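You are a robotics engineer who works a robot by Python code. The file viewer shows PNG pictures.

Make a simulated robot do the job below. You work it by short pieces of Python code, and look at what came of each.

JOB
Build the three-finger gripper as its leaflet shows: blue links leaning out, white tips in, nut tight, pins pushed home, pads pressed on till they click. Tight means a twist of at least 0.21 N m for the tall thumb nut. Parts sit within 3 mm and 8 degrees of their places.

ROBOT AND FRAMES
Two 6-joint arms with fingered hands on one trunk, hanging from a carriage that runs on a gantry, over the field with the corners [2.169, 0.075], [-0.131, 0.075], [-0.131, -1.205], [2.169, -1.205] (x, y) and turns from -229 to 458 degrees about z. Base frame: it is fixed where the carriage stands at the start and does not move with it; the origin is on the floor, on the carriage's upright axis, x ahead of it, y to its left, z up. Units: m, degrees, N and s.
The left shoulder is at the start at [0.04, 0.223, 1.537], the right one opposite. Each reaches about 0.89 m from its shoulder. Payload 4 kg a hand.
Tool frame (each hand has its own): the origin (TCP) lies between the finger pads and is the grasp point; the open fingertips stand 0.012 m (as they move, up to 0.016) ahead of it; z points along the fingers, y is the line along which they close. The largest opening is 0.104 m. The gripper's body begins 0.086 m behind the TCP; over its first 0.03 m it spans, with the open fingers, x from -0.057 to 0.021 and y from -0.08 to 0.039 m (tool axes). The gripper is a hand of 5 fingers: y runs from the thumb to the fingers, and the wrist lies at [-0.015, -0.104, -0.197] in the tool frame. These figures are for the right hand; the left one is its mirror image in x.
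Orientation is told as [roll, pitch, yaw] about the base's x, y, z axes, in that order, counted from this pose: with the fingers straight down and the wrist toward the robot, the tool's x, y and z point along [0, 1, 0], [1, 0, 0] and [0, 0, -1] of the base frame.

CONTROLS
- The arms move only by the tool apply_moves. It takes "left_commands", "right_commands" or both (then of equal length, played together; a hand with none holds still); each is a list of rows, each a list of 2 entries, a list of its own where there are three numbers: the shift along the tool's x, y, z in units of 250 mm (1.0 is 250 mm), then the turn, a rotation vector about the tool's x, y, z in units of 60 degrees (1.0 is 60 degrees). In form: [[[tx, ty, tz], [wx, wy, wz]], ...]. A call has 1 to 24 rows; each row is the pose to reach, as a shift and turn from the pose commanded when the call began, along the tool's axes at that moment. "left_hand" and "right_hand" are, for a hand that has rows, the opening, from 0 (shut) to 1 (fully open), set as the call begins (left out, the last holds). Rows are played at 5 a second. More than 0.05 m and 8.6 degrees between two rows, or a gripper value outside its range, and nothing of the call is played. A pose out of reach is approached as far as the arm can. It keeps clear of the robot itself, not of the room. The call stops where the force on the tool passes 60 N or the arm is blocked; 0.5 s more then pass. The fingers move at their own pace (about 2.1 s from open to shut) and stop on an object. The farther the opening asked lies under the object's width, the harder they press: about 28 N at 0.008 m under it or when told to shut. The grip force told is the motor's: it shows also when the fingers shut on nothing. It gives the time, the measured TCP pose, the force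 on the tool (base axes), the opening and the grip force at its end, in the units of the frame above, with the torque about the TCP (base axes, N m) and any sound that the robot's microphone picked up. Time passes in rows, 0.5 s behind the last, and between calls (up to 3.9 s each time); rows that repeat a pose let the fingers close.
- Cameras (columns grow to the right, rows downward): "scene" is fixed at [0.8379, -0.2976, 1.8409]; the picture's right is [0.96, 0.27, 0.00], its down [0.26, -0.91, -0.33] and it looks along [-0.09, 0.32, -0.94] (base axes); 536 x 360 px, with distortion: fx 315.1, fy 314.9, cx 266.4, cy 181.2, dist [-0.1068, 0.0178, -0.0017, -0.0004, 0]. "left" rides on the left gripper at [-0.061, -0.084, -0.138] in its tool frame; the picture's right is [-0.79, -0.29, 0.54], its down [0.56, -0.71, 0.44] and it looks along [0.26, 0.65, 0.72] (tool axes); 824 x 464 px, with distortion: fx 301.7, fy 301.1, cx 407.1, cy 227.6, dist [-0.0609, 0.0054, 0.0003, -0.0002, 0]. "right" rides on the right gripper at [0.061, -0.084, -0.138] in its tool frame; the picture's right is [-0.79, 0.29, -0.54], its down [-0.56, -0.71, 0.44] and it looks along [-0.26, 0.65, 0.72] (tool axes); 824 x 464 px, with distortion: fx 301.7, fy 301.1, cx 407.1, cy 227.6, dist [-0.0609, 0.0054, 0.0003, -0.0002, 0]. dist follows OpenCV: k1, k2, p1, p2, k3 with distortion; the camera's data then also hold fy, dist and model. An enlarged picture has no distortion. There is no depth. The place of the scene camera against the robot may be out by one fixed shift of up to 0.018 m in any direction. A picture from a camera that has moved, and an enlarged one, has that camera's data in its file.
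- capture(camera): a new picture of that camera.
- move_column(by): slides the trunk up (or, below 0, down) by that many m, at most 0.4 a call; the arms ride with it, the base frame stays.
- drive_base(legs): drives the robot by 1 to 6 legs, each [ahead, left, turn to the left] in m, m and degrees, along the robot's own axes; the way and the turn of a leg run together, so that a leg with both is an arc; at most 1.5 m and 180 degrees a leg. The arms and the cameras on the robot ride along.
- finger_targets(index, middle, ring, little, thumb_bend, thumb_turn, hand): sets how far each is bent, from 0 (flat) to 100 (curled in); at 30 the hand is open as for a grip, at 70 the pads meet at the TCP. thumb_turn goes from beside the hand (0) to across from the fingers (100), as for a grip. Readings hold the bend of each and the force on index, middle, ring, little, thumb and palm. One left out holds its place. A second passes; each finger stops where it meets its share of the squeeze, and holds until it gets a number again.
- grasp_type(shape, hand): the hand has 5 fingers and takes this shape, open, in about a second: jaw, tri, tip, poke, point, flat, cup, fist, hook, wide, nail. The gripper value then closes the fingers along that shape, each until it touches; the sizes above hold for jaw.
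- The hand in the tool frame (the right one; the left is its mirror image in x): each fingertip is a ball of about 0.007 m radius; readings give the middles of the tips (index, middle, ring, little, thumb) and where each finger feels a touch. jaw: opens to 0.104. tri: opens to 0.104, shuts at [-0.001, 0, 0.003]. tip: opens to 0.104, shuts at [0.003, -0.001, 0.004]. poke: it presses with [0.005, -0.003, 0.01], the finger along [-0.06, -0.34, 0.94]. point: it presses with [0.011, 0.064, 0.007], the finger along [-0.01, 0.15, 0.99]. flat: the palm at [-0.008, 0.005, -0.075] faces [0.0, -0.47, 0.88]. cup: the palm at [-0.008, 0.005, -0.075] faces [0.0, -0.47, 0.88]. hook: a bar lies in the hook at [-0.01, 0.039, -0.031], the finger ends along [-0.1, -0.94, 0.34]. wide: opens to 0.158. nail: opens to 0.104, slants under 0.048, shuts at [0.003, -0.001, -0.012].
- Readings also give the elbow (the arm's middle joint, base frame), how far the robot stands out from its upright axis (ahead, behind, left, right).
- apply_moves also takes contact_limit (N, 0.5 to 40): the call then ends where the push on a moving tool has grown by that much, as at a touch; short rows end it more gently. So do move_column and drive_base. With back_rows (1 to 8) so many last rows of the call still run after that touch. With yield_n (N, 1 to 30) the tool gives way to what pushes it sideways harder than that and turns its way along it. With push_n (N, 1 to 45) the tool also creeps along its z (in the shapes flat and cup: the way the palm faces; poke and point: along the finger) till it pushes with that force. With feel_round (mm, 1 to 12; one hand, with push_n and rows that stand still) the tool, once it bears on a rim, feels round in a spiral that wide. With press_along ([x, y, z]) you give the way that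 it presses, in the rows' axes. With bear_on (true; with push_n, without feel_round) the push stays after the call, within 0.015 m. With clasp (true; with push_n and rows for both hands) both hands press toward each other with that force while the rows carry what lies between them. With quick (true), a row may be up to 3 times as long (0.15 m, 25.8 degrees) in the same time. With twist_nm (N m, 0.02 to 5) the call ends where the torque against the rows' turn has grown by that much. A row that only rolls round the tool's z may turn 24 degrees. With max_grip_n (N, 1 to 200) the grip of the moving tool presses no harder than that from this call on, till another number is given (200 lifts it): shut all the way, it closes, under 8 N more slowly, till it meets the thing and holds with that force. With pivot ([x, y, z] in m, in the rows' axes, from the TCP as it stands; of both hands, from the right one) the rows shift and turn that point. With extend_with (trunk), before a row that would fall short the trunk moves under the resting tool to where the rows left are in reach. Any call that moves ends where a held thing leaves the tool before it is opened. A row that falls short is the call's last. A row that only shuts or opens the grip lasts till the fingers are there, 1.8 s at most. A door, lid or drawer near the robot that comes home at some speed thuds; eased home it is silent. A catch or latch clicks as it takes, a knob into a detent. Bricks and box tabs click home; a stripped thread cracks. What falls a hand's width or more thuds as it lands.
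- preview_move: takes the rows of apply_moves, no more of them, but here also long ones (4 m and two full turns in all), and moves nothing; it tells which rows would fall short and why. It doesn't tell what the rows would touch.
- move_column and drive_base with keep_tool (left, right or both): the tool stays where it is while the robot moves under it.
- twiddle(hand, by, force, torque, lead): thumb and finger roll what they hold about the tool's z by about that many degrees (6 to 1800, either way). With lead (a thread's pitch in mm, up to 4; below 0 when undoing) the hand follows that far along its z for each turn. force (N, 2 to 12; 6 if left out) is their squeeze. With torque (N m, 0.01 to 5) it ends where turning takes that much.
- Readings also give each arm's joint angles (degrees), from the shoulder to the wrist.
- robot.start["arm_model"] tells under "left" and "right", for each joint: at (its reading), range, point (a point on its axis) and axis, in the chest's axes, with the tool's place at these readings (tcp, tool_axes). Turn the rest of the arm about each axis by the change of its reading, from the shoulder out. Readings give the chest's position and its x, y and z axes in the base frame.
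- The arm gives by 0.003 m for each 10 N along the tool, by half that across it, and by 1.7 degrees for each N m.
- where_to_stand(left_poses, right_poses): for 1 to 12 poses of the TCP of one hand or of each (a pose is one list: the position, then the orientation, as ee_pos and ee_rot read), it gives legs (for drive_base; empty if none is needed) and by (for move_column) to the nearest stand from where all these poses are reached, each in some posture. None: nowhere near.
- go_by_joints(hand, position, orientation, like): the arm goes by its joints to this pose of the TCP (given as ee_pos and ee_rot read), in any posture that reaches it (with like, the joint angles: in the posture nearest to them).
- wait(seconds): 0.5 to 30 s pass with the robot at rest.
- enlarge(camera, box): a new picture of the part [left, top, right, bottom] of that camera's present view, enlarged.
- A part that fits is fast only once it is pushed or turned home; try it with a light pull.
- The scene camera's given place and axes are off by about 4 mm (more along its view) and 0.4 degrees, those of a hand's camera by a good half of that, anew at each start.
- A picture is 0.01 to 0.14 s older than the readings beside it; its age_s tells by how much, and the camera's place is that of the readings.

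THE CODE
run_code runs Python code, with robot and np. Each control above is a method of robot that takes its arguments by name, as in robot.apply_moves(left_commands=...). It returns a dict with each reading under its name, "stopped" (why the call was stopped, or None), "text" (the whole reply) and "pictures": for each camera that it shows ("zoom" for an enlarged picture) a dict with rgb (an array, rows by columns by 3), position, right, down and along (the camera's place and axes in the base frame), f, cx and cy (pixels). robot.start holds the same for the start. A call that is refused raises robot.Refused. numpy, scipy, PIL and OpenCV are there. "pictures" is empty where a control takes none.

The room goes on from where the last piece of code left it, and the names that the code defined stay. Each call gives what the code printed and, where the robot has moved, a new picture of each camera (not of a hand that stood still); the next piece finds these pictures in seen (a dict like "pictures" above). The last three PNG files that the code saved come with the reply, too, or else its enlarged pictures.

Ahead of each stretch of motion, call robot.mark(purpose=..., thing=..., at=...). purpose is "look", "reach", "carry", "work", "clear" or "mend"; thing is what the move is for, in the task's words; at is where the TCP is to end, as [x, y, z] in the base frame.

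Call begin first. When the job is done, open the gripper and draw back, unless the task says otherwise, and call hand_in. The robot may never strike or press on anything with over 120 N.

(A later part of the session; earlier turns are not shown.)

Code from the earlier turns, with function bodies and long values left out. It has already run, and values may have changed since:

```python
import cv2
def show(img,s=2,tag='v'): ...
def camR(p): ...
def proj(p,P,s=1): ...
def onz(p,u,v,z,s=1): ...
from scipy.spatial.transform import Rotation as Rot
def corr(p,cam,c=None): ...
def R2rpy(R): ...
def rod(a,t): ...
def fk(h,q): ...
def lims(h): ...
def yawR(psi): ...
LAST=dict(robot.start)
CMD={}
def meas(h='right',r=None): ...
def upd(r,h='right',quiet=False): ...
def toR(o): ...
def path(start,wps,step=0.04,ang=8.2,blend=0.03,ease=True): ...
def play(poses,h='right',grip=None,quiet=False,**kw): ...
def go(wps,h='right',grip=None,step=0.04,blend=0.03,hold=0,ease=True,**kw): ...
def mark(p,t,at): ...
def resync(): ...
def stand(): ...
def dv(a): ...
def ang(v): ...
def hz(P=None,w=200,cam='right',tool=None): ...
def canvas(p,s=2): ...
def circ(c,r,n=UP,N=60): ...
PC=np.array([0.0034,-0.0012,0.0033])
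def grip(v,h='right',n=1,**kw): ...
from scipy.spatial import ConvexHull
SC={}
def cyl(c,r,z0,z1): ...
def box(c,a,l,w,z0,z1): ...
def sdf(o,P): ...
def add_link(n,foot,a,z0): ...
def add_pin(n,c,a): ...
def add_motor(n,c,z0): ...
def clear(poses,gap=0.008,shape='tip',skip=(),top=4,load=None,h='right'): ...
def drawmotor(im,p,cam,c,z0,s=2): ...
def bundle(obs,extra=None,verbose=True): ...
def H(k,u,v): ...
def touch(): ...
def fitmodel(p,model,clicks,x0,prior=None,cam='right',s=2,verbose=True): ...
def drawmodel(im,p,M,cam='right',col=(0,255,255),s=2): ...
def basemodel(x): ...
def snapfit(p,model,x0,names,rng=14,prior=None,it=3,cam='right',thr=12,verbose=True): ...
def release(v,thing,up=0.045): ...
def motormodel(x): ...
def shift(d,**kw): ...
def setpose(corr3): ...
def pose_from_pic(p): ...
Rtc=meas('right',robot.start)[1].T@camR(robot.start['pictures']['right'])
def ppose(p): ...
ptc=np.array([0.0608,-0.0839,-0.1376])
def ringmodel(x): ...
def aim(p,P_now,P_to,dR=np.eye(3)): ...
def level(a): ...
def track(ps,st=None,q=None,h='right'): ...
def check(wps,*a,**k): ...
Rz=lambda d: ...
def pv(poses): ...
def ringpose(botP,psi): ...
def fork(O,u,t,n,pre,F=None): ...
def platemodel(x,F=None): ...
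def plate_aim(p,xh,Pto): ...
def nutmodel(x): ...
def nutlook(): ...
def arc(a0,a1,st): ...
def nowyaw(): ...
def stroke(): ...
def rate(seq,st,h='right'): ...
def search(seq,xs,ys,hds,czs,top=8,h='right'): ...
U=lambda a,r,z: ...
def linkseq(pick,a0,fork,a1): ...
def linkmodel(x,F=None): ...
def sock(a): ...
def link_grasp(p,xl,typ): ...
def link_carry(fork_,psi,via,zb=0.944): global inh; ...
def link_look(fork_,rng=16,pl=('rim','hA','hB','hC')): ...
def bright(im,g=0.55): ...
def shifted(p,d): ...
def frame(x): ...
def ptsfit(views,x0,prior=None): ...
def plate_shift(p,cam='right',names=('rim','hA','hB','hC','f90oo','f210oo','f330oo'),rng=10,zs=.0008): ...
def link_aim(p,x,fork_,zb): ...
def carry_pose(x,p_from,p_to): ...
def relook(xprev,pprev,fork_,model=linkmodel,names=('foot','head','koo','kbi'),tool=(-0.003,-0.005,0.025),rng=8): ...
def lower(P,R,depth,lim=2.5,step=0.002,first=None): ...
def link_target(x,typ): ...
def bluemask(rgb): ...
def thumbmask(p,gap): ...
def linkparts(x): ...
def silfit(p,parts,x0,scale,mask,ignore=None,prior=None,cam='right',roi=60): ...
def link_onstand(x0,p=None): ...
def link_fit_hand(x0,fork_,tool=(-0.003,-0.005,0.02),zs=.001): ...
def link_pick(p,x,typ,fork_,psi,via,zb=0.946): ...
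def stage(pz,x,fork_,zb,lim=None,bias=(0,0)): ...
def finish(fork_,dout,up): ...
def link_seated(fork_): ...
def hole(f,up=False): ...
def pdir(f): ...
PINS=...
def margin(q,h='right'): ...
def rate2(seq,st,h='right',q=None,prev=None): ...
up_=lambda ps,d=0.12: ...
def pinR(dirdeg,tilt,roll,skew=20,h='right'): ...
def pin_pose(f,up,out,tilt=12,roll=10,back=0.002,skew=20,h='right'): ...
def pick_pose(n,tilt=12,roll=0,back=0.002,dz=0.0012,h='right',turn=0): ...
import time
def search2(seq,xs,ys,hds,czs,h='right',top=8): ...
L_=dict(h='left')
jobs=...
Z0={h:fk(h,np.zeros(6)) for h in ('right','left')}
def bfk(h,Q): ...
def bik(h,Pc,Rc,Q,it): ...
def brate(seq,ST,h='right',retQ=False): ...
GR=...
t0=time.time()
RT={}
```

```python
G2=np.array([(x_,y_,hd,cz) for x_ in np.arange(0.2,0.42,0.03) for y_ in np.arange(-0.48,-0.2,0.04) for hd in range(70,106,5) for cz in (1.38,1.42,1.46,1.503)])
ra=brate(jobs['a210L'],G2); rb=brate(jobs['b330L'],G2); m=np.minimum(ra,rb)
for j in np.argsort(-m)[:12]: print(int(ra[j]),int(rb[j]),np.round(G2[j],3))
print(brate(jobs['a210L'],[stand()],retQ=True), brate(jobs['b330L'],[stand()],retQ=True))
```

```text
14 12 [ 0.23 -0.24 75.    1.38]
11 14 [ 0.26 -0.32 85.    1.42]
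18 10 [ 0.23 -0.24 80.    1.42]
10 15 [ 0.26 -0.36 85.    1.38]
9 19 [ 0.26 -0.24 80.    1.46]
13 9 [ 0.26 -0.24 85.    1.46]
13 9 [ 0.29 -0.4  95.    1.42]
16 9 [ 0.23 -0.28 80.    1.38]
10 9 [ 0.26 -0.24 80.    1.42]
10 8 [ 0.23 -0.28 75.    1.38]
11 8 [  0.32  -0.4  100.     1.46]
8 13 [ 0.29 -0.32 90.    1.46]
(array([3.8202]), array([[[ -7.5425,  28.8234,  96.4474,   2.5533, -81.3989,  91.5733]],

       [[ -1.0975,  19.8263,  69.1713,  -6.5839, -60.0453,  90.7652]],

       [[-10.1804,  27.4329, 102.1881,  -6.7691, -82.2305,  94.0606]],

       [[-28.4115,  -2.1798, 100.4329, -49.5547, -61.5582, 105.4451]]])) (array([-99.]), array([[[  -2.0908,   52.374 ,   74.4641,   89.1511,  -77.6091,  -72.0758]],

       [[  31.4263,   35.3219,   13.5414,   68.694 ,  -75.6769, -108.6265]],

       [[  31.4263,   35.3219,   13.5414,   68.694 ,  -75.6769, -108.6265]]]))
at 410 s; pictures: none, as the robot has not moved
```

```python
for t in (6,8,10,12):
  for r in (0,-3,-5,-8):
    print('a',t,r,clear([pick_pose('a',t,r,dz=0.0012+0.0148*np.sin(np.radians(-r)))],0.025,'tip',skip=('pa','table'),top=3))
for t,r in ((8,10),(8,12),(10,8),(10,10),(10,12),(12,6)): print(t,r,clear([pin_pose(210,False,0.0,t,r,back=.0025)],0.012,'tip',top=3))
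for st in ((0.27,-0.31,87,1.45),(0.28,-0.32,88,1.45),(0.28,-0.30,86,1.45),(0.26,-0.30,85,1.45),(0.25,-0.29,84,1.44)): print(st,brate(jobs['a210L'],[st]),brate(jobs['b330L'],[st]))
show(bright(hz(P=[0.83,0.03,0.857],w=150)['rgb']),1.2)
```

```text
a 6 0 k90:-0(wrist@0), k330:8(wrist@0), rack:10(index@0)
a 6 -3 k90:8(wrist@0), rack:9(index@0), k330:16(wrist@0)
a 6 -5 rack:8(index@0), k90:13(wrist@0), k330:21(wrist@0)
a 6 -8 rack:8(index@0), k90:21(wrist@0), pad2:23(index@0)
a 8 0 k90:2(wrist@0), k330:5(wrist@0), rack:9(index@0)
a 8 -3 rack:9(index@0), k90:10(wrist@0), k330:13(wrist@0)
a 8 -5 rack:8(index@0), k90:15(wrist@0), k330:18(wrist@0)
a 8 -8 rack:7(index@0), pad2:23(index@0), k90:23(wrist@0)
a 10 0 k330:2(wrist@0), k90:5(wrist@0), rack:9(index@0)
a 10 -3 rack:8(index@0), k330:10(wrist@0), k90:12(wrist@0)
a 10 -5 rack:8(index@0), k330:15(wrist@0), k90:17(wrist@0)
a 10 -8 rack:7(index@0), pb:22(curled@0), k330:23(wrist@0)
a 12 0 k330:-1(wrist@0), k90:8(wrist@0), rack:9(index@0)
a 12 -3 k330:7(wrist@0), rack:8(index@0), k90:15(wrist@0)
a 12 -5 rack:8(index@0), k330:12(wrist@0), pb:19(curled@0)
a 12 -8 rack:7(index@0), pb:19(curled@0), k330:20(wrist@0)
8 10 plate:1(thumb@0), k210:5(thumb@0), mC:10(index@0)
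8 12 plate:0(thumb@0), k210:7(thumb@0), mC:10(index@0)
10 8 plate:1(thumb@0), k210:5(thumb@0), mC:9(index@0)
10 10 plate:1(thumb@0), k210:6(thumb@0), mC:10(index@0)
10 12 plate:0(thumb@0), k210:7(thumb@0), mC:10(index@0)
12 6 plate:2(thumb@0), k210:5(thumb@0), mC:9(index@0)
(0.27, -0.31, 87, 1.45) [10.7762] [13.91]
(0.28, -0.32, 88, 1.45) [9.1492] [15.903]
(0.28, -0.3, 86, 1.45) [7.8446] [16.2318]
(0.26, -0.3, 85, 1.45) [11.5806] [-99.]
(0.25, -0.29, 84, 1.44) [13.5915] [1.4488]
at 410 s; pictures: v100.png
```

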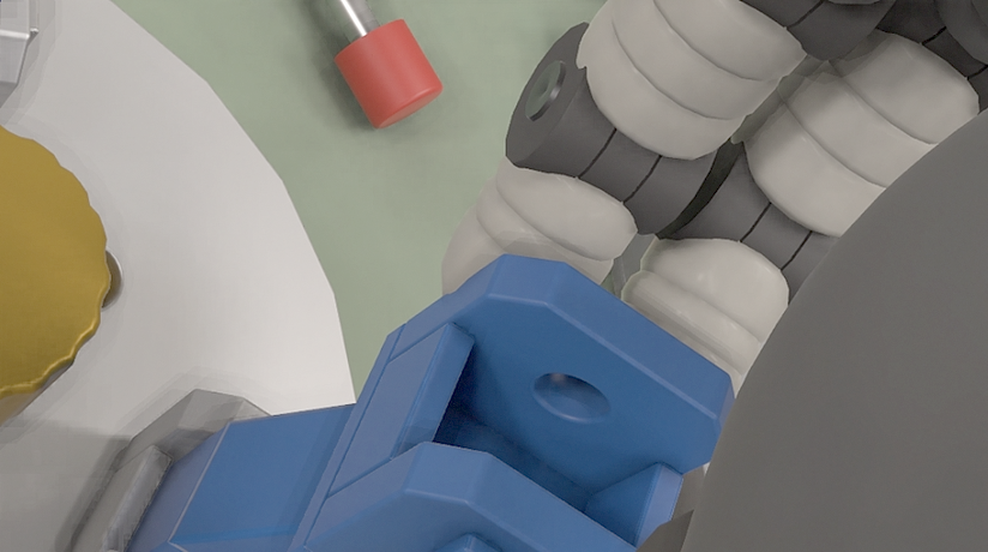

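```python
pa_=hz(P=[0.810,0.075,0.857],w=70); show(bright(pa_['rgb']),2)
pd_=hz(P=[0.672,0.165,0.857],w=70); show(bright(pd_['rgb']),2)
```

```text
at 410 s; pictures: v101.png, v102.png
```

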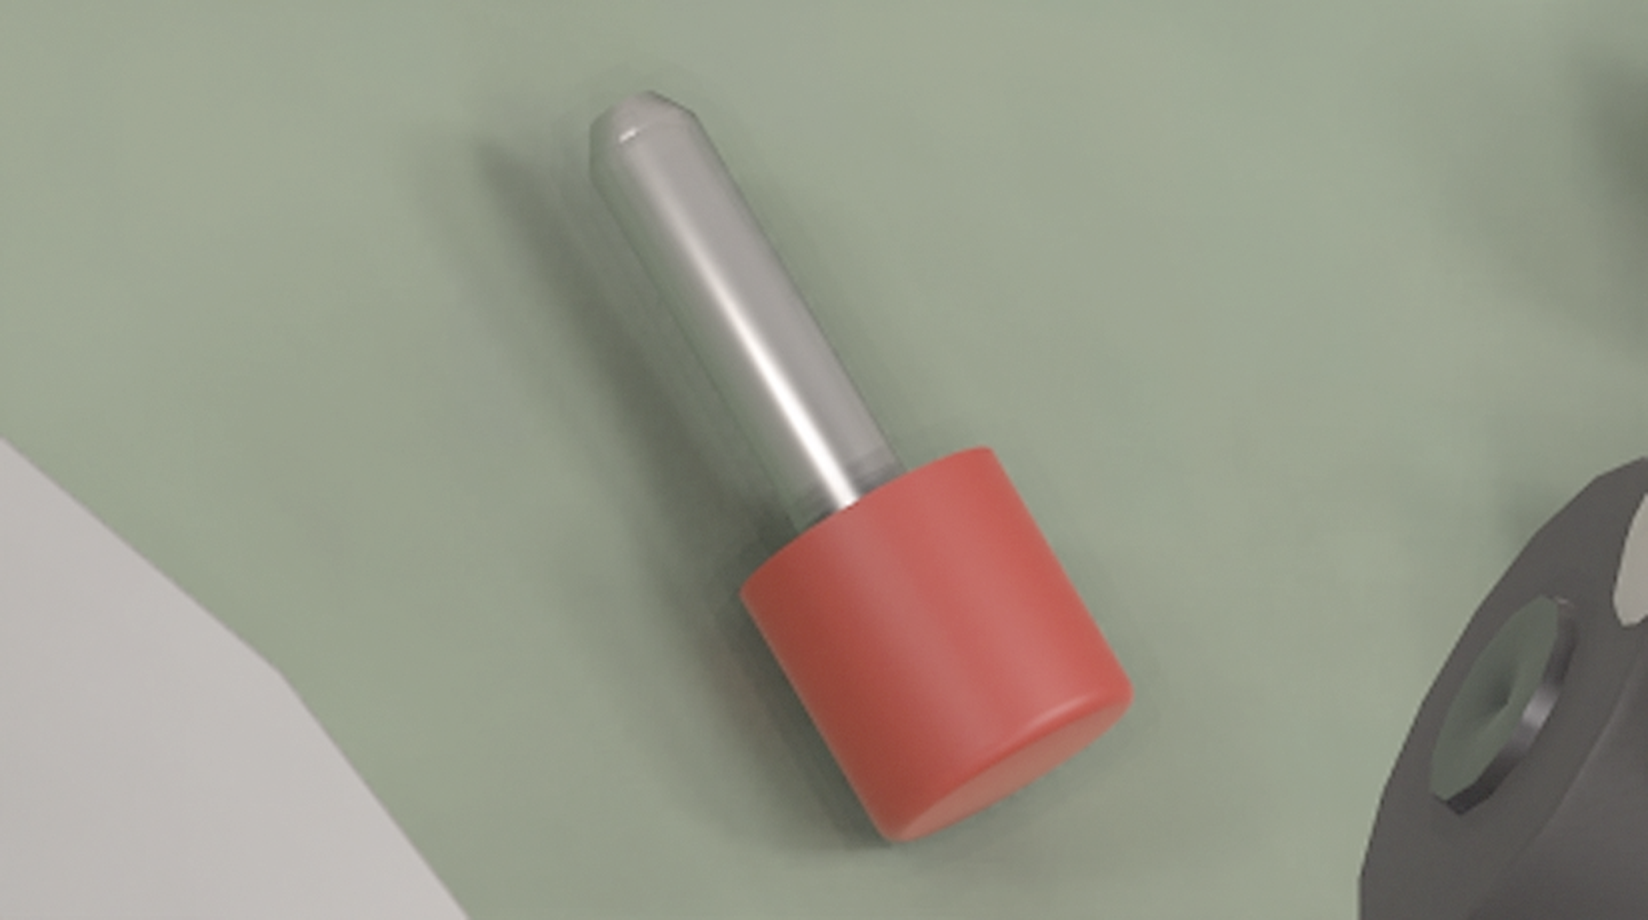

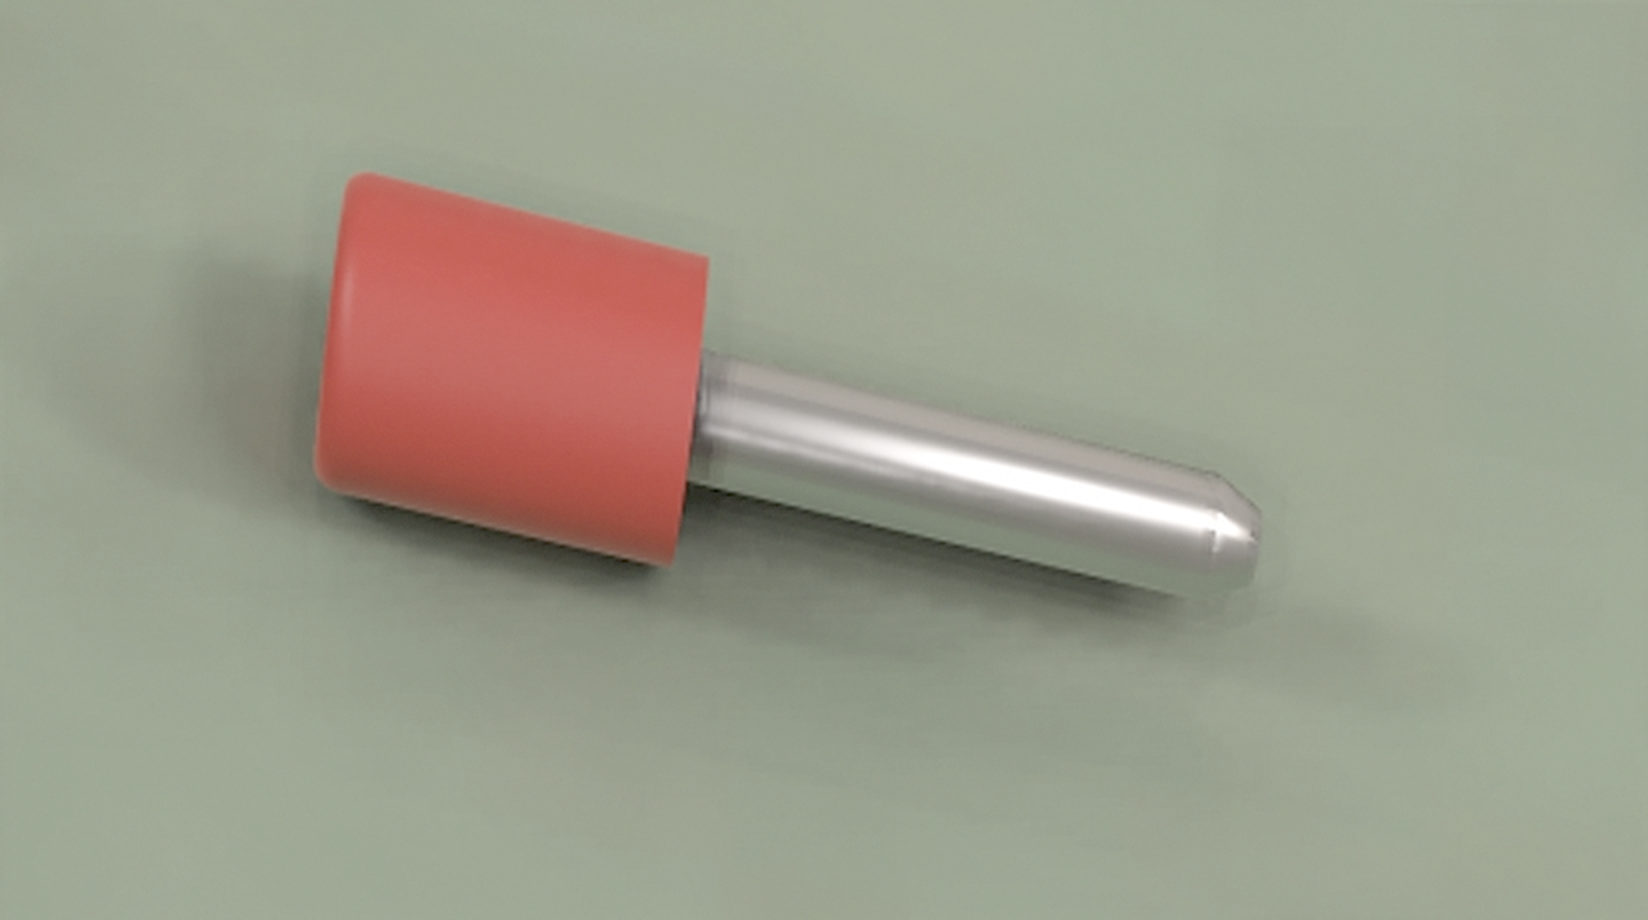

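```python
PD=dict(R=.007,HL=.014,r=.003,SL=.0235,ch=.002,rt=.0018)
def pinmodel(x,D=None):
    D=D or PD; c=np.array(x[:3],float); el=x[4] if len(x)>4 else 0.; d=np.array([np.cos(x[3])*np.cos(el),np.sin(x[3])*np.cos(el),np.sin(el)]); h=D['HL']/2
    return {'head':np.vstack([circ(c+a*d,r,d,40) for a,r in ((-h,D['R']-.0009),(-h+.0003,D['R']-.0003),(-h+.0009,D['R']),(h,D['R']))]),
            'shaft':np.vstack([circ(c+a*d,r,d,32) for a,r in ((h,D['r']),(h+D['SL']-D['ch'],D['r']),(h+D['SL'],D['rt']))])}
cl_a={'head':[(742,593),(780,660),(840,762),(880,830),(905,841),(1000,803),(1100,738),(1132,695),(1100,635),(1040,535),(990,449),(940,456),(860,497),(780,555)],
      'shaft':[(792,522),(700,365),(620,228),(591,170),(592,128),(615,103),(652,91),(692,114),(760,225),(850,377),(900,462)]}
cl_d={'head':[(365,172),(450,192),(600,229),(708,257),(703,330),(685,490),(670,566),(560,541),(420,508),(328,487),(315,465),(325,340),(345,190)],
      'shaft':[(730,355),(900,397),(1100,447),(1215,473),(1258,510),(1260,545),(1250,585),(1180,597),(1000,556),(800,508),(700,484)]}
def m2(x):
    D=dict(R=x[6],HL=x[7],r=x[8],SL=x[9],ch=x[10],rt=x[11]); A=pinmodel([x[0],x[1],.857,x[2]],D); B=pinmodel([x[3],x[4],.857,x[5]],D)
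    return {'a'+k:v for k,v in A.items()}|{'d'+k:v for k,v in B.items()}
x_=fitmodel([(pa_,'right',{'a'+k:v for k,v in cl_a.items()}),(pd_,'right',{'d'+k:v for k,v in cl_d.items()})],m2,None,[.8154,.065,np.radians(117),.6596,.1652,np.radians(1),.007,.014,.003,.0235,.002,.0018])
print(np.degrees(x_[[2,5]]),x_[6:]*1000)
```

```text
fit [0.815  0.0653 2.0365 0.6591 0.1659 0.0161 0.0069 0.014  0.003  0.0236 0.0021 0.0017] rms 0.4 sd(mm|mrad) [0.06 0.06 4.05 0.04 0.06 3.92 0.04 0.08 0.04 0.11 0.27 0.15]
[116.6845   0.9217] [ 6.9003 13.9701  2.962  23.5548  2.1479  1.7448]
at 410 s; pictures: none, as the robot has not moved
```

```python
PD.update(R=.00695,SL=.0236)
PINS['a']=((0.8152,0.0652),116.8); PINS['d']=((0.6593,0.1656),0.9)
def redmask(rgb):
    a=rgb.astype(np.float32); return (a[...,0]>1.55*a[...,1])&(a[...,0]>1.55*a[...,2])&(a[...,0]>35)
c=CMD['right'][0].copy()
pk=pick_pose('a',10,-6,back=.0025,dz=.0027)
st0=stand(); leg=[0.015,0.041,-2.7]; st1=(st0[0]-0.041,st0[1]+0.015,st0[2]-2.7,st0[3]-0.05)
# hover pose as wanted after the drive, told in the present stand
hv=(pk[0]+np.array([0.004,0.002,0.075]),pk[1]); Rd=Rz(2.7); hv0=(np.array([st0[0],st0[1],0])+Rd@(hv[0]-[st1[0],st1[1],0])+[0,0,0.05],Rd@hv[1])
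w=[(c+[0,0,0.04],CMD['right'][1]),(np.array([.80,0.0,1.035]),35),hv0]
check(w,gap=.04,shape='tri',skip=('k330',),blend=0.02); print(hv0[0])
ps=[CMD['right']]+path(CMD['right'],w,blend=.02); print(clear(ps[3:],.04,'tri'), '| hover',clear([hv0,(hv0[0]-Rd@[.041,-.015,0],hv0[1]),hv],.104,'tip'))
```

```text
ik ok min|j5| 54 maxstep 7 end [ -6  32  94   4 -78  89]
9 rows; nutf:31(index@0), plate:33(f0@0), k90:36(index@0), k210:48(thumb@0) ; every row is in reach
[0.8451 0.0718 0.9873]
k330:27(thumb@0), k90:64(thumb@2), nutf:73(thumb@0), k210:74(thumb@0) | hover k90:20(thumb@1), plate:29(thumb@2), ring:41(thumb@2), pad2:45(index@2)
at 410 s; pictures: scene
```

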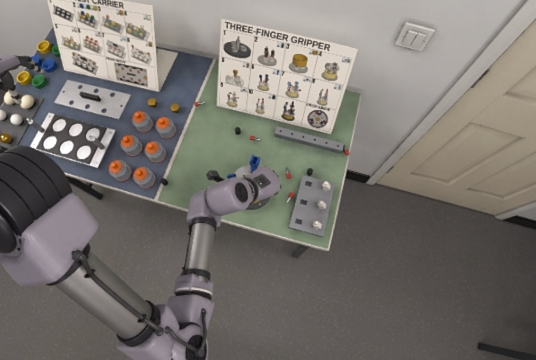

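```python
release(0.38,'blue link')
mark('reach','pin',hv[0])
go(w,blend=0.02)
upd(robot.drive_base(legs=[leg])); upd(robot.move_column(by=-0.05)); resync()
upd(robot.grasp_type(shape='tip',hand='right'))
print(stand(),meas()[0],hv[0],meas('left')[0]); print(LAST['right_fingertips'],LAST['right_bend'])
```

```text
t=411.4 pos [0.749, -0.0389, 0.9824] rot [0.7, 0.4, 58.9] F [0.2, 0.1, 0.5] M [0.01, -0.01, -0.01] gap 0.0387 grip 0.1 ff [0.0, 0.1, 0.0, 0.1, 0.1, 0.0] | stop: None | right joints allow a turn about the tool's z of: [90.0, -60.0]
t=413.6 pos [0.8451, 0.0737, 0.9875] rot [7.4, 9.4, 9.8] F [-0.4, 1.0, 0.1] M [0.01, 0.0, 0.0] gap 0.0386 grip 0.1 ff [0.0, 0.0, 0.0, 0.1, 0.1, 0.0] | stop: None | right joints allow a turn about the tool's z of: [120.0, -80.0]
t=414.8 pos [0.8217, 0.0631, 0.9894] rot [7.3, 9.4, 7.3] F [0.6, 0.6, 0.1] M [-0.01, -0.06, 0.01] gap 0.0386 grip 0.1 ff [0.1, 0.0, 0.0, 0.0, 0.1, 0.1] | stop: None | 
t=416.0 pos [0.8222, 0.0613, 0.9389] rot [7.3, 9.4, 7.3] F [-0.8, 0.3, 0.3] M [0.03, 0.01, 0.01] gap 0.0386 grip 0.1 ff [0.0, 0.0, 0.0, 0.0, 0.1, 0.0] | stop: None | 
t=416.9 pos [0.8221, 0.0614, 0.9387] rot [7.3, 9.4, 7.3] F [-0.1, 0.2, -0.3] M [0.02, 0.02, 0.01] gap 0.0982 grip 0.1 ff [0.0, 0.1, 0.0, 0.0, 0.1, 0.0] | stop: None | 
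(0.2736, -0.317, 87.4, 1.4538) [0.8221 0.0614 0.9387] [0.8224 0.0614 0.9373] [-0.0233  0.0768  1.0416]
[[0.0109, 0.0568, 0.0026], [-0.0105, -0.0037, -0.0426], [-0.0258, -0.0078, -0.0558], [-0.0421, -0.0104, -0.0619], [0.0006, -0.0577, 0.0022]] [31.0, 91.0, 95.0, 96.0, 34.0, 98.0]
at 417 s; pictures: scene, right, left
```

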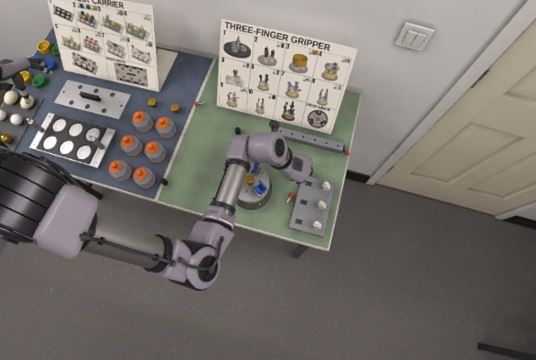

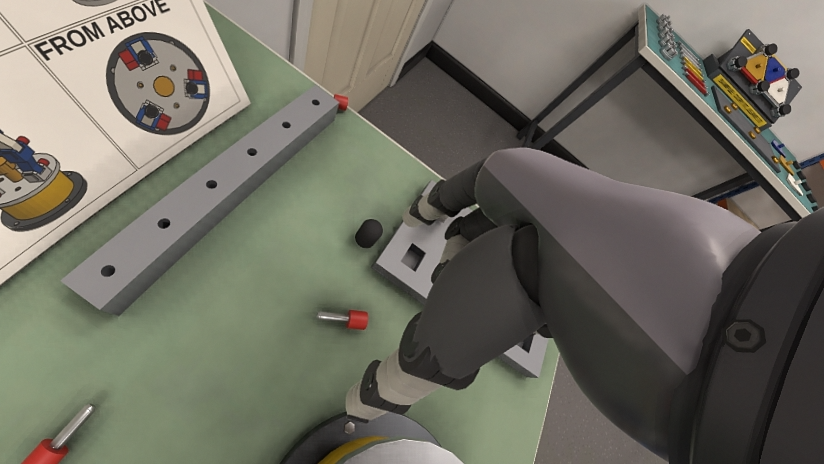

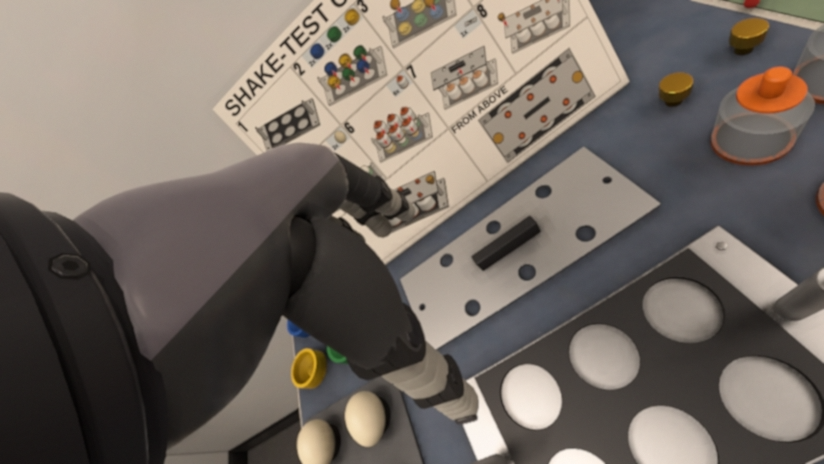

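```python
def pin_table(n,h='right',w=130,showit=True):
    c,a=PINS[n]; p=hz(P=np.r_[c,.857]+.012*dv(a),w=w,cam=h); f=lambda x:pinmodel([x[0],x[1],.857,x[2]])
    mk=redmask(p['rgb']); x0=np.r_[c,np.radians(a)]
    ys,xs=np.nonzero(cv2.morphologyEx(mk.astype(np.uint8),cv2.MORPH_OPEN,np.ones((5,5),np.uint8))); uv=proj(corr(p,h),np.r_[c,.857])[0]
    x=silfit(p,lambda x:[f(x)['head']],x0,[.001,.001,.02],mk,cam=h,prior=lambda x:[(x[2]-x0[2])/.02])
    pb=dict(p); pb['rgb']=bright(p['rgb'])
    x=snapfit(pb,f,x,['head','shaft'],rng=8,it=3,thr=8,cam=h)
    if showit: im=canvas(pb); drawmodel(im,p,f(x),cam=h); show(im,.6)
    print('pin',n,x[:2],np.degrees(x[2]).round(1)); return p,x
p,xp=pin_table('a')
```

```text
sil [0.8152 0.0657 2.0356] 984
fit [0.8152 0.0657 2.0431] rms 0.34 sd(mm|mrad) [0.02 0.02 1.36]
pin a [0.8152 0.0657] 117.1
at 417 s; pictures: v103.png
```

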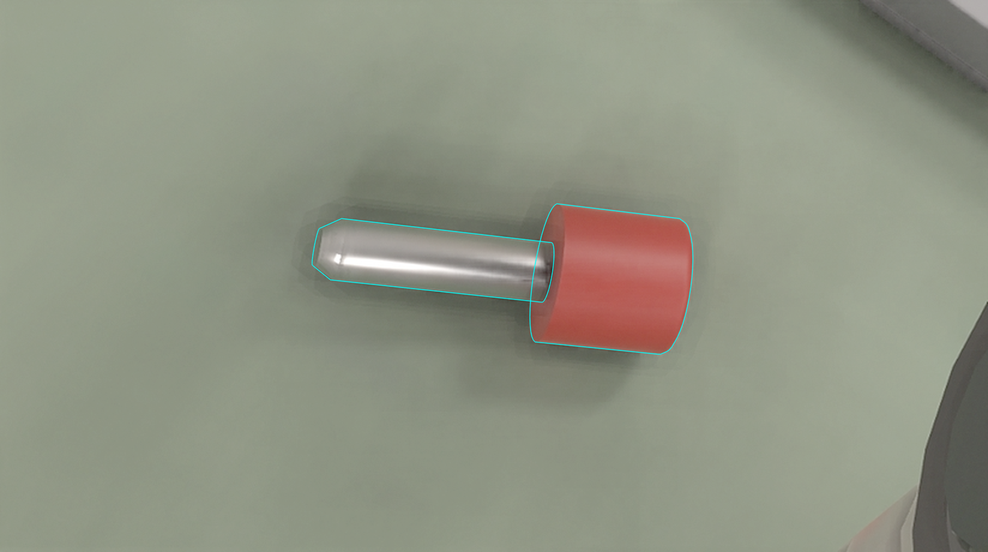

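```python
PINS['a']=((0.8152,0.0655),117)
pk=pick_pose('a',10,-6,back=.0025,dz=.0027)
w=[(pk[0]+[0,0,0.03],pk[1]),(pk[0]+[0,0,0.004],pk[1])]
check(w,gap=.025,skip=('pa',),blend=.01)
mark('reach','pin',pk[0]); go(w,grip=0.245,step=0.0095,blend=.01)
p,xp=pin_table('a',w=150)
def tips_vs(p,c,a,h='right'):
    m=ppose(p); T_=np.array(LAST[h+'_fingertips'])[[0,4]]; Wd=m[0]+T_@m[1].T-np.array(c)
    print('index/thumb along,left,up (mm)',np.round(np.c_[Wd@dv(a),Wd@dv(a+90),Wd[:,2]]*1000,1).tolist())
tips_vs(p,np.r_[xp[:2],.857],np.degrees(xp[2]))
```

```text
ik ok min|j5| 66 maxstep 8 end [ -3  25  79  -2 -66  88]
3 rows; table:3(index@3), rack:9(index@3), k330:20(wrist@3), k90:22(wrist@3) ; every row is in reach
t=419.2 pos [0.8167, 0.0604, 0.8652] rot [7.4, 8.8, 6.7] F [0.3, -0.4, -0.3] M [0.02, -0.01, 0.0] gap 0.0248 grip 0.1 ff [0.0, 0.0, 0.1, 0.1, 0.0, 0.0] | stop: None | right joints allow a turn about the tool's z of: [90.0, -130.0]
sil [0.8153 0.0655 2.0412] 1832
fit [0.8153 0.0654 2.0405] rms 0.4 sd(mm|mrad) [0.02 0.02 1.36]
pin a [0.8153 0.0654] 116.9
index/thumb along,left,up (mm) [[-3.8, -20.1, 3.3], [2.5, 19.4, 8.8]]
at 419 s; pictures: scene, right, v104.png
```

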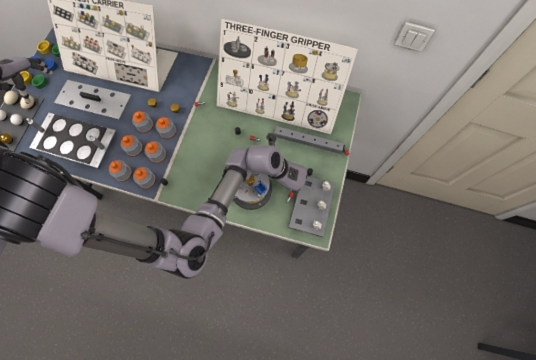

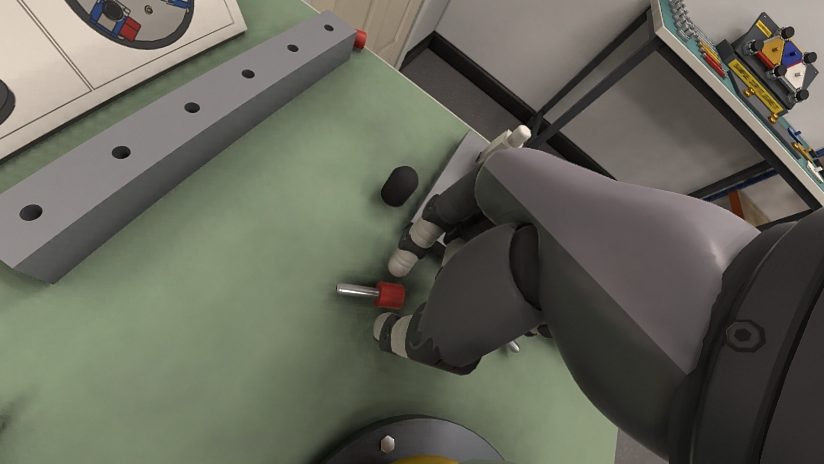

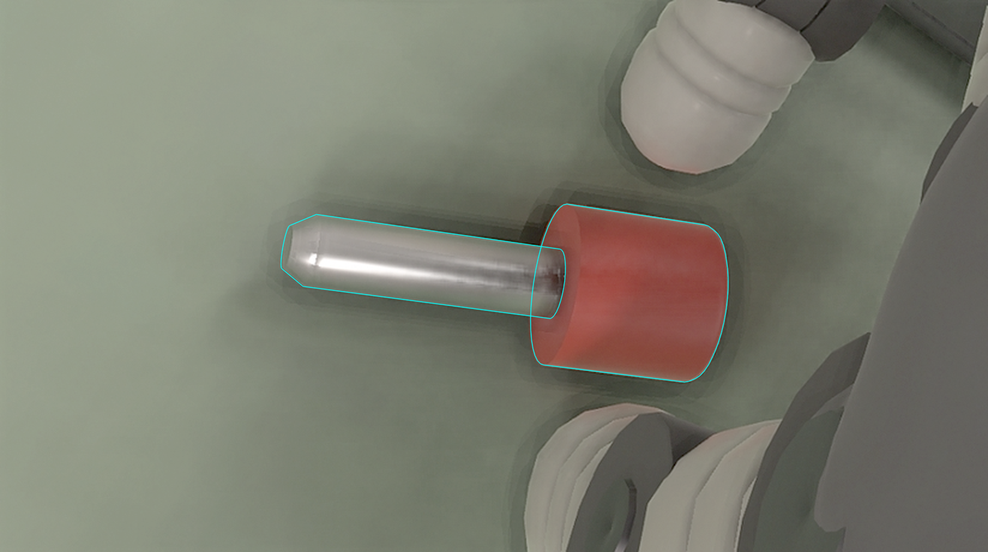

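```python
print(LAST['right_fingertips'])
c,R=CMD['right']; d=dv(117); dR=rod(d,np.radians(-1.5)); pc=c+R@PC
P1=pc-0.0013*d+0.0003*dv(207)+[0,0,-0.0036]-dR@R@PC
print(clear([(P1,dR@R)],.025,'tip',skip=('pa',)))
play([((c+P1)/2,dR@R),(P1,dR@R),(P1,dR@R)],contact_limit=2.5)
grip(0.0,n=3,max_grip_n=12); print(touch(),LAST['right_fingertips'])
pg=hz(w=130,tool=[0.012,-0.004,0.004]); show(bright(pg['rgb']),1.5)
```

```text
[[0.0075, 0.0184, 0.0034], [-0.0099, -0.0042, -0.047], [-0.0263, -0.0066, -0.0547], [-0.0421, -0.0104, -0.0619], [-0.0002, -0.0212, 0.003]]
table:0(index@0), rack:8(index@0), k330:13(wrist@0), k90:17(wrist@0)
t=420.4 pos [0.819, 0.0608, 0.8643] rot [7.9, 7.5, 6.8] F [0.2, -0.5, 2.3] M [-0.03, -0.03, -0.01] gap 0.0232 grip 0.0 ff [1.9, 0.1, 0.0, 0.0, 0.0, 0.0] | stop: stopped in row 3 (right hand): the force on the tool changed by as much as was asked; the commanded pose now lies on the row's line, as far along as the tool got | right joints allow a turn about the tool's z of: [90.0, -70.0] / stopped in row 3 (right hand): the force on the tool changed by as much as was asked; the commanded pose now lies on the row's line, as far along as the tool got
  ended 2.9 mm from aim
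t=421.9 pos [0.8188, 0.0609, 0.8638] rot [7.9, 7.6, 6.8] F [-0.1, -0.2, -0.8] M [0.01, 0.02, 0.0] gap 0.0081 grip 12.4 ff [9.6, 0.0, 0.0, 0.0, 9.3, 0.0] | stop: None | right joints allow a turn about the tool's z of: [90.0, -70.0]
['right_touch: [[0.0035, 0.0045, 0.0049], -, -, -, [-0.0002, -0.0084, 0.0048]]'] [[0.0063, 0.0078, 0.0042], [-0.0103, -0.0046, -0.0535], [-0.0265, -0.0065, -0.0602], [-0.0427, -0.0096, -0.0668], [-0.0022, -0.0122, 0.0026]]
at 422 s; pictures: scene, right, v105.png
```

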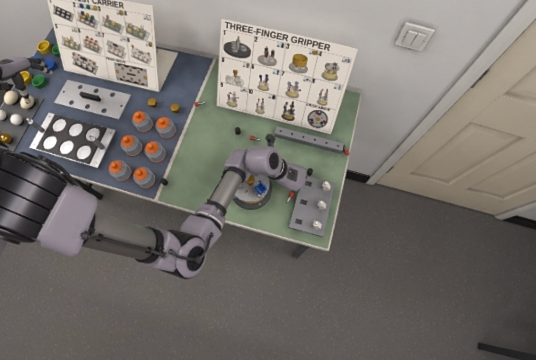

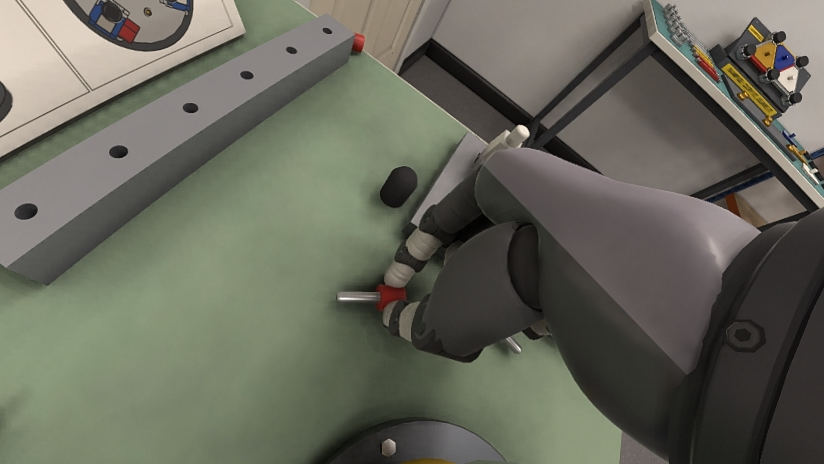

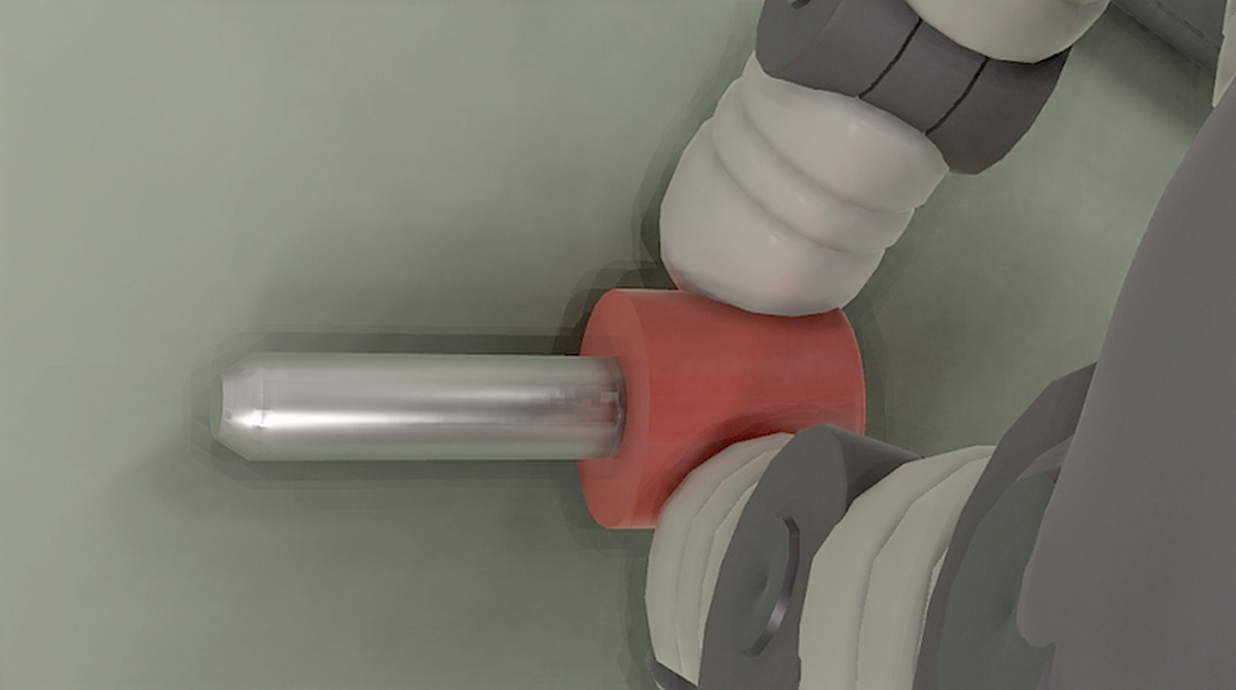

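```python
def fingmask(p,h='right',s=2,grow=1.12):
    m=ppose_h(p,h); im=np.zeros((p['rgb'].shape[0]*s,p['rgb'].shape[1]*s),np.uint8); q=corr(p,h); T_=np.array(LAST[h+'_fingertips']); sg=1 if h=='right' else -1
    for t,r,dirn in ((T_[0],.0074,[.0015*sg,.007,-.015]),(T_[4],.0080,[0,-.012,-.021])):
        for k in (0,.5,1,1.5,2):
            c=m[0]+m[1]@(t+k*np.array(dirn)); cv2.fillConvexPoly(im,np.round(proj(q,circ(c,(r+.0022*k)*grow,c-q['position'],24),s)).astype(np.int32),1)
    return im>0
_pl=robot.capture(camera='left')['pictures']['left']; _ml=meas('left'); print('left cam in tool',_ml[1].T@(np.array(_pl['position'])-_ml[0]),(_ml[1].T@camR(_pl)).round(3),'right',ptc,Rtc.round(3))
def ppose_h(p,h='right'):
    if h=='right': return ppose(p)
    Mx=np.diag([-1.,1,1]); R=camR(p)@RtcL.T; return np.array(p['position'])-R@ptcL,R
def snap2(p,model,x0,names,ign=None,rng=10,prior=None,it=3,cam='right',thr=8,verbose=True,sp=10,ret=False):
    g=cv2.GaussianBlur(canvas(p).astype(np.float32),(0,0),1.5); x=np.array(x0,float)
    for i in range(it):
        M=model(x); cl={}; R_=max(4,int(rng/(1.6**i)))
        for k in names:
            uv=proj(corr(p,cam),M[k],2); hv=uv[ConvexHull(uv).vertices]; hv=np.vstack([hv,hv[:1]]); L=np.r_[0,np.cumsum(np.linalg.norm(np.diff(hv,axis=0),axis=1))]; pts=[]
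            for s_ in np.arange(sp/2,L[-1],sp):
                j=np.searchsorted(L,s_)-1; a,b=hv[j],hv[j+1]; e=(b-a)/(L[j+1]-L[j]); c=a+e*(s_-L[j]); n=np.array([e[1],-e[0]])
                tt=np.arange(-R_-1,R_+1.1,.5); S_=(c+tt[:,None]*n).astype(np.float32)
                if S_.min()<2 or S_[:,0].max()>g.shape[1]-3 or S_[:,1].max()>g.shape[0]-3: continue
                ig=ign(k) if callable(ign) else ign
                if ig is not None and ig[int(c[1]),int(c[0])]: continue
                v=cv2.remap(g,S_[None,:,0],S_[None,:,1],cv2.INTER_LINEAR)[0]; gr=np.linalg.norm(v[4:]-v[:-4],axis=1); jj=gr.argmax()
                if gr[jj]>thr and 0<jj<len(gr)-1: pts.append(S_[jj+2])
            if pts: cl[k]=pts
        x=fitmodel(p,model,cl,x,prior,cam,verbose=verbose and i==it-1)
    return (x,cl) if ret else x
def pinm(x):
    M=pinmodel(x); d=pin_d(x); M['face']=circ(np.array(x[:3])+.007*d,PD['R'],d,40); return M
def pin_d(x): return np.array([np.cos(x[3])*np.cos(x[4]),np.sin(x[3])*np.cos(x[4]),np.sin(x[4])])
def pin_tip(x): return np.array(x[:3])+pin_d(x)*(.007+PD['SL'])
def pin_hand(p,x0,zs=.001,es=.03,h='right',rng=30,extra=None,showit=True):
    pb=dict(p); pb['rgb']=bright(p['rgb']); ig=fingmask(p,h)
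    if extra is not None: ig=ig|extra
    x,cl=snap2(pb,pinm,x0,['head','shaft','face'],ig,rng=rng,it=5,cam=h,prior=lambda x:[(x[2]-x0[2])/zs*2,(x[4]-x0[4])/es*2],ret=True)
    if showit:
        im=canvas(pb); drawmodel(im,p,pinm(x),cam=h)
        for v in cl.values():
            for u in v: cv2.circle(im,(int(u[0]),int(u[1])),2,(255,255,0),-1)
        show(im,.8)
    m=ppose_h(p,h); print('head',x[:3].round(4),'dir %.1f elev %.1f'%tuple(np.degrees(x[3:])),'in tool',(m[1].T@(x[:3]-m[0])).round(4),(m[1].T@pin_d(x)).round(3)); return x
q_=corr(pg,'right'); a_=onz(q_,(222/1.5,408/1.5),.857); b_=onz(q_,(607/1.5,409/1.5),.857); print(a_,b_,np.linalg.norm(a_-b_),ang(a_-b_))
d_=(a_-b_)/np.linalg.norm(a_-b_)
xg=pin_hand(pg,np.r_[b_-.007*d_,np.radians(ang(d_)),0],zs=.003,es=.1,rng=14)
```

```text
left cam in tool [-0.0602 -0.0838 -0.139 ] [[-0.788  0.558  0.26 ]
 [-0.288 -0.708  0.645]
 [ 0.544  0.433  0.718]] right [ 0.0608 -0.0839 -0.1376] [[-0.789 -0.558 -0.257]
 [ 0.289 -0.706  0.647]
 [-0.543  0.436  0.718]]
Traceback (most recent call last):
  File "code128", line 42, in <module>
    q_=corr(pg,'right'); a_=onz(q_,(222/1.5,408/1.5),.857); b_=onz(q_,(607/1.5,409/1.5),.857); print(a_,b_,np.linalg.norm(a_-b_),ang(a_-b_))
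                            ~~~^^^^^^^^^^^^^^^^^^^^^^^^^^^
TypeError: onz() missing 1 required positional argument: 'z'
at 422 s; pictures: none, as the robot has not moved
```

```python
ptcL=ptc*[-1,1,1]; RtcL=np.diag([-1.,1,1])@Rtc@np.diag([-1.,1,1]); print(RtcL.round(3))
a_=onz(q_,222/1.5,408/1.5,.857); b_=onz(q_,607/1.5,409/1.5,.857); print(a_,b_,np.linalg.norm(a_-b_),ang(a_-b_))
d_=(a_-b_)/np.linalg.norm(a_-b_)
xg=pin_hand(pg,np.r_[b_-.007*d_,np.radians(ang(d_)),0],zs=.003,es=.1,rng=14)
```

```text
[[-0.789  0.558  0.257]
 [-0.289 -0.706  0.647]
 [ 0.543  0.436  0.718]]
[0.7982 0.0895 0.857 ] [0.8109 0.0705 0.857 ] 0.022792453277044197 123.9324269080606
fit [0.8151 0.0646 0.8566 2.1657 0.0201] rms 0.25 sd(mm|mrad) [0.1  0.04 0.27 1.86 4.24]
head [0.8151 0.0646 0.8566] dir 124.1 elev 1.2 in tool [ 0.0028 -0.0028  0.0076] [ 0.874 -0.458  0.162]
at 422 s; pictures: v106.png
```

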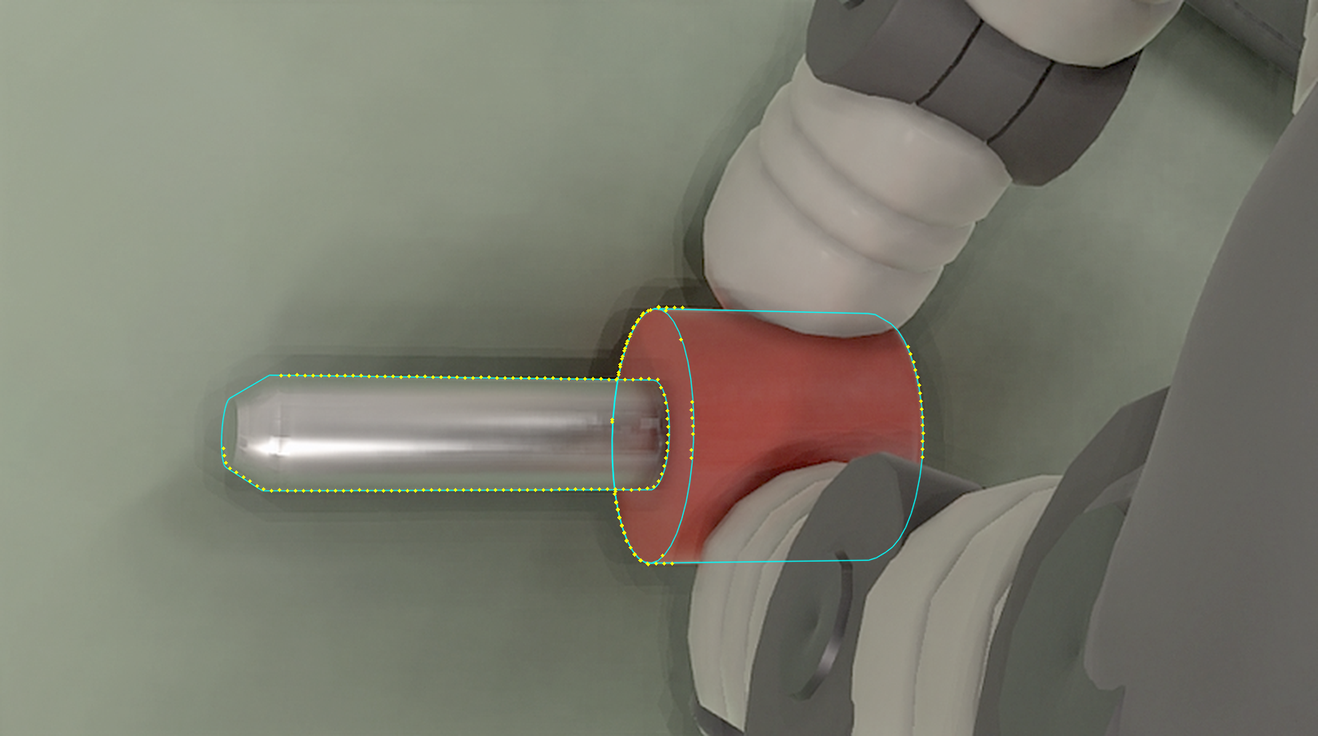

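```python
def pin_carry(x,p_from,p_to,h='right'):
    a=ppose_h(p_from,h); b=ppose_h(p_to,h); c=b[0]+b[1]@(a[1].T@(x[:3]-a[0])); d=b[1]@a[1].T@pin_d(x)
    return np.r_[c,np.arctan2(d[1],d[0]),np.arcsin(d[2])]
del SC['pa']
mark('carry','pin',pin_pose(210,0,0.028)[0])
shift([0,0,0.012],step=0.006,hold=1); print(touch())
p2=hz(w=130,tool=[0.012,-0.004,0.004]); x2=pin_hand(p2,pin_carry(xg,pg,p2),zs=.003,es=.1,rng=20)
```

```text
t=423.4 pos [0.8182, 0.0612, 0.874] rot [7.8, 7.6, 6.8] F [-1.0, 0.0, -0.4] M [0.01, -0.02, 0.01] gap 0.0 grip 5.9 ff [0.0, 0.0, 0.1, 0.0, 0.1, 0.1] | stop: stopped in row 5 (right hand): the held thing left the tool; the commanded pose is now the measured one | right joints allow a turn about the tool's z of: [90.0, -70.0] / stopped in row 5 (right hand): the held thing left the tool; the commanded pose is now the measured one
  ended 2.5 mm from aim
[]
fit [ 0.8143  0.0641  0.8693  2.1496 -0.0871] rms 0.69 sd(mm|mrad) [ 0.4   0.22  0.83 15.28 22.34]
head [0.8143 0.0641 0.8693] dir 123.2 elev -5.0 in tool [ 0.003  -0.0021  0.007 ] [ 0.865 -0.427  0.262]
at 423 s; pictures: scene, right, v107.png
```

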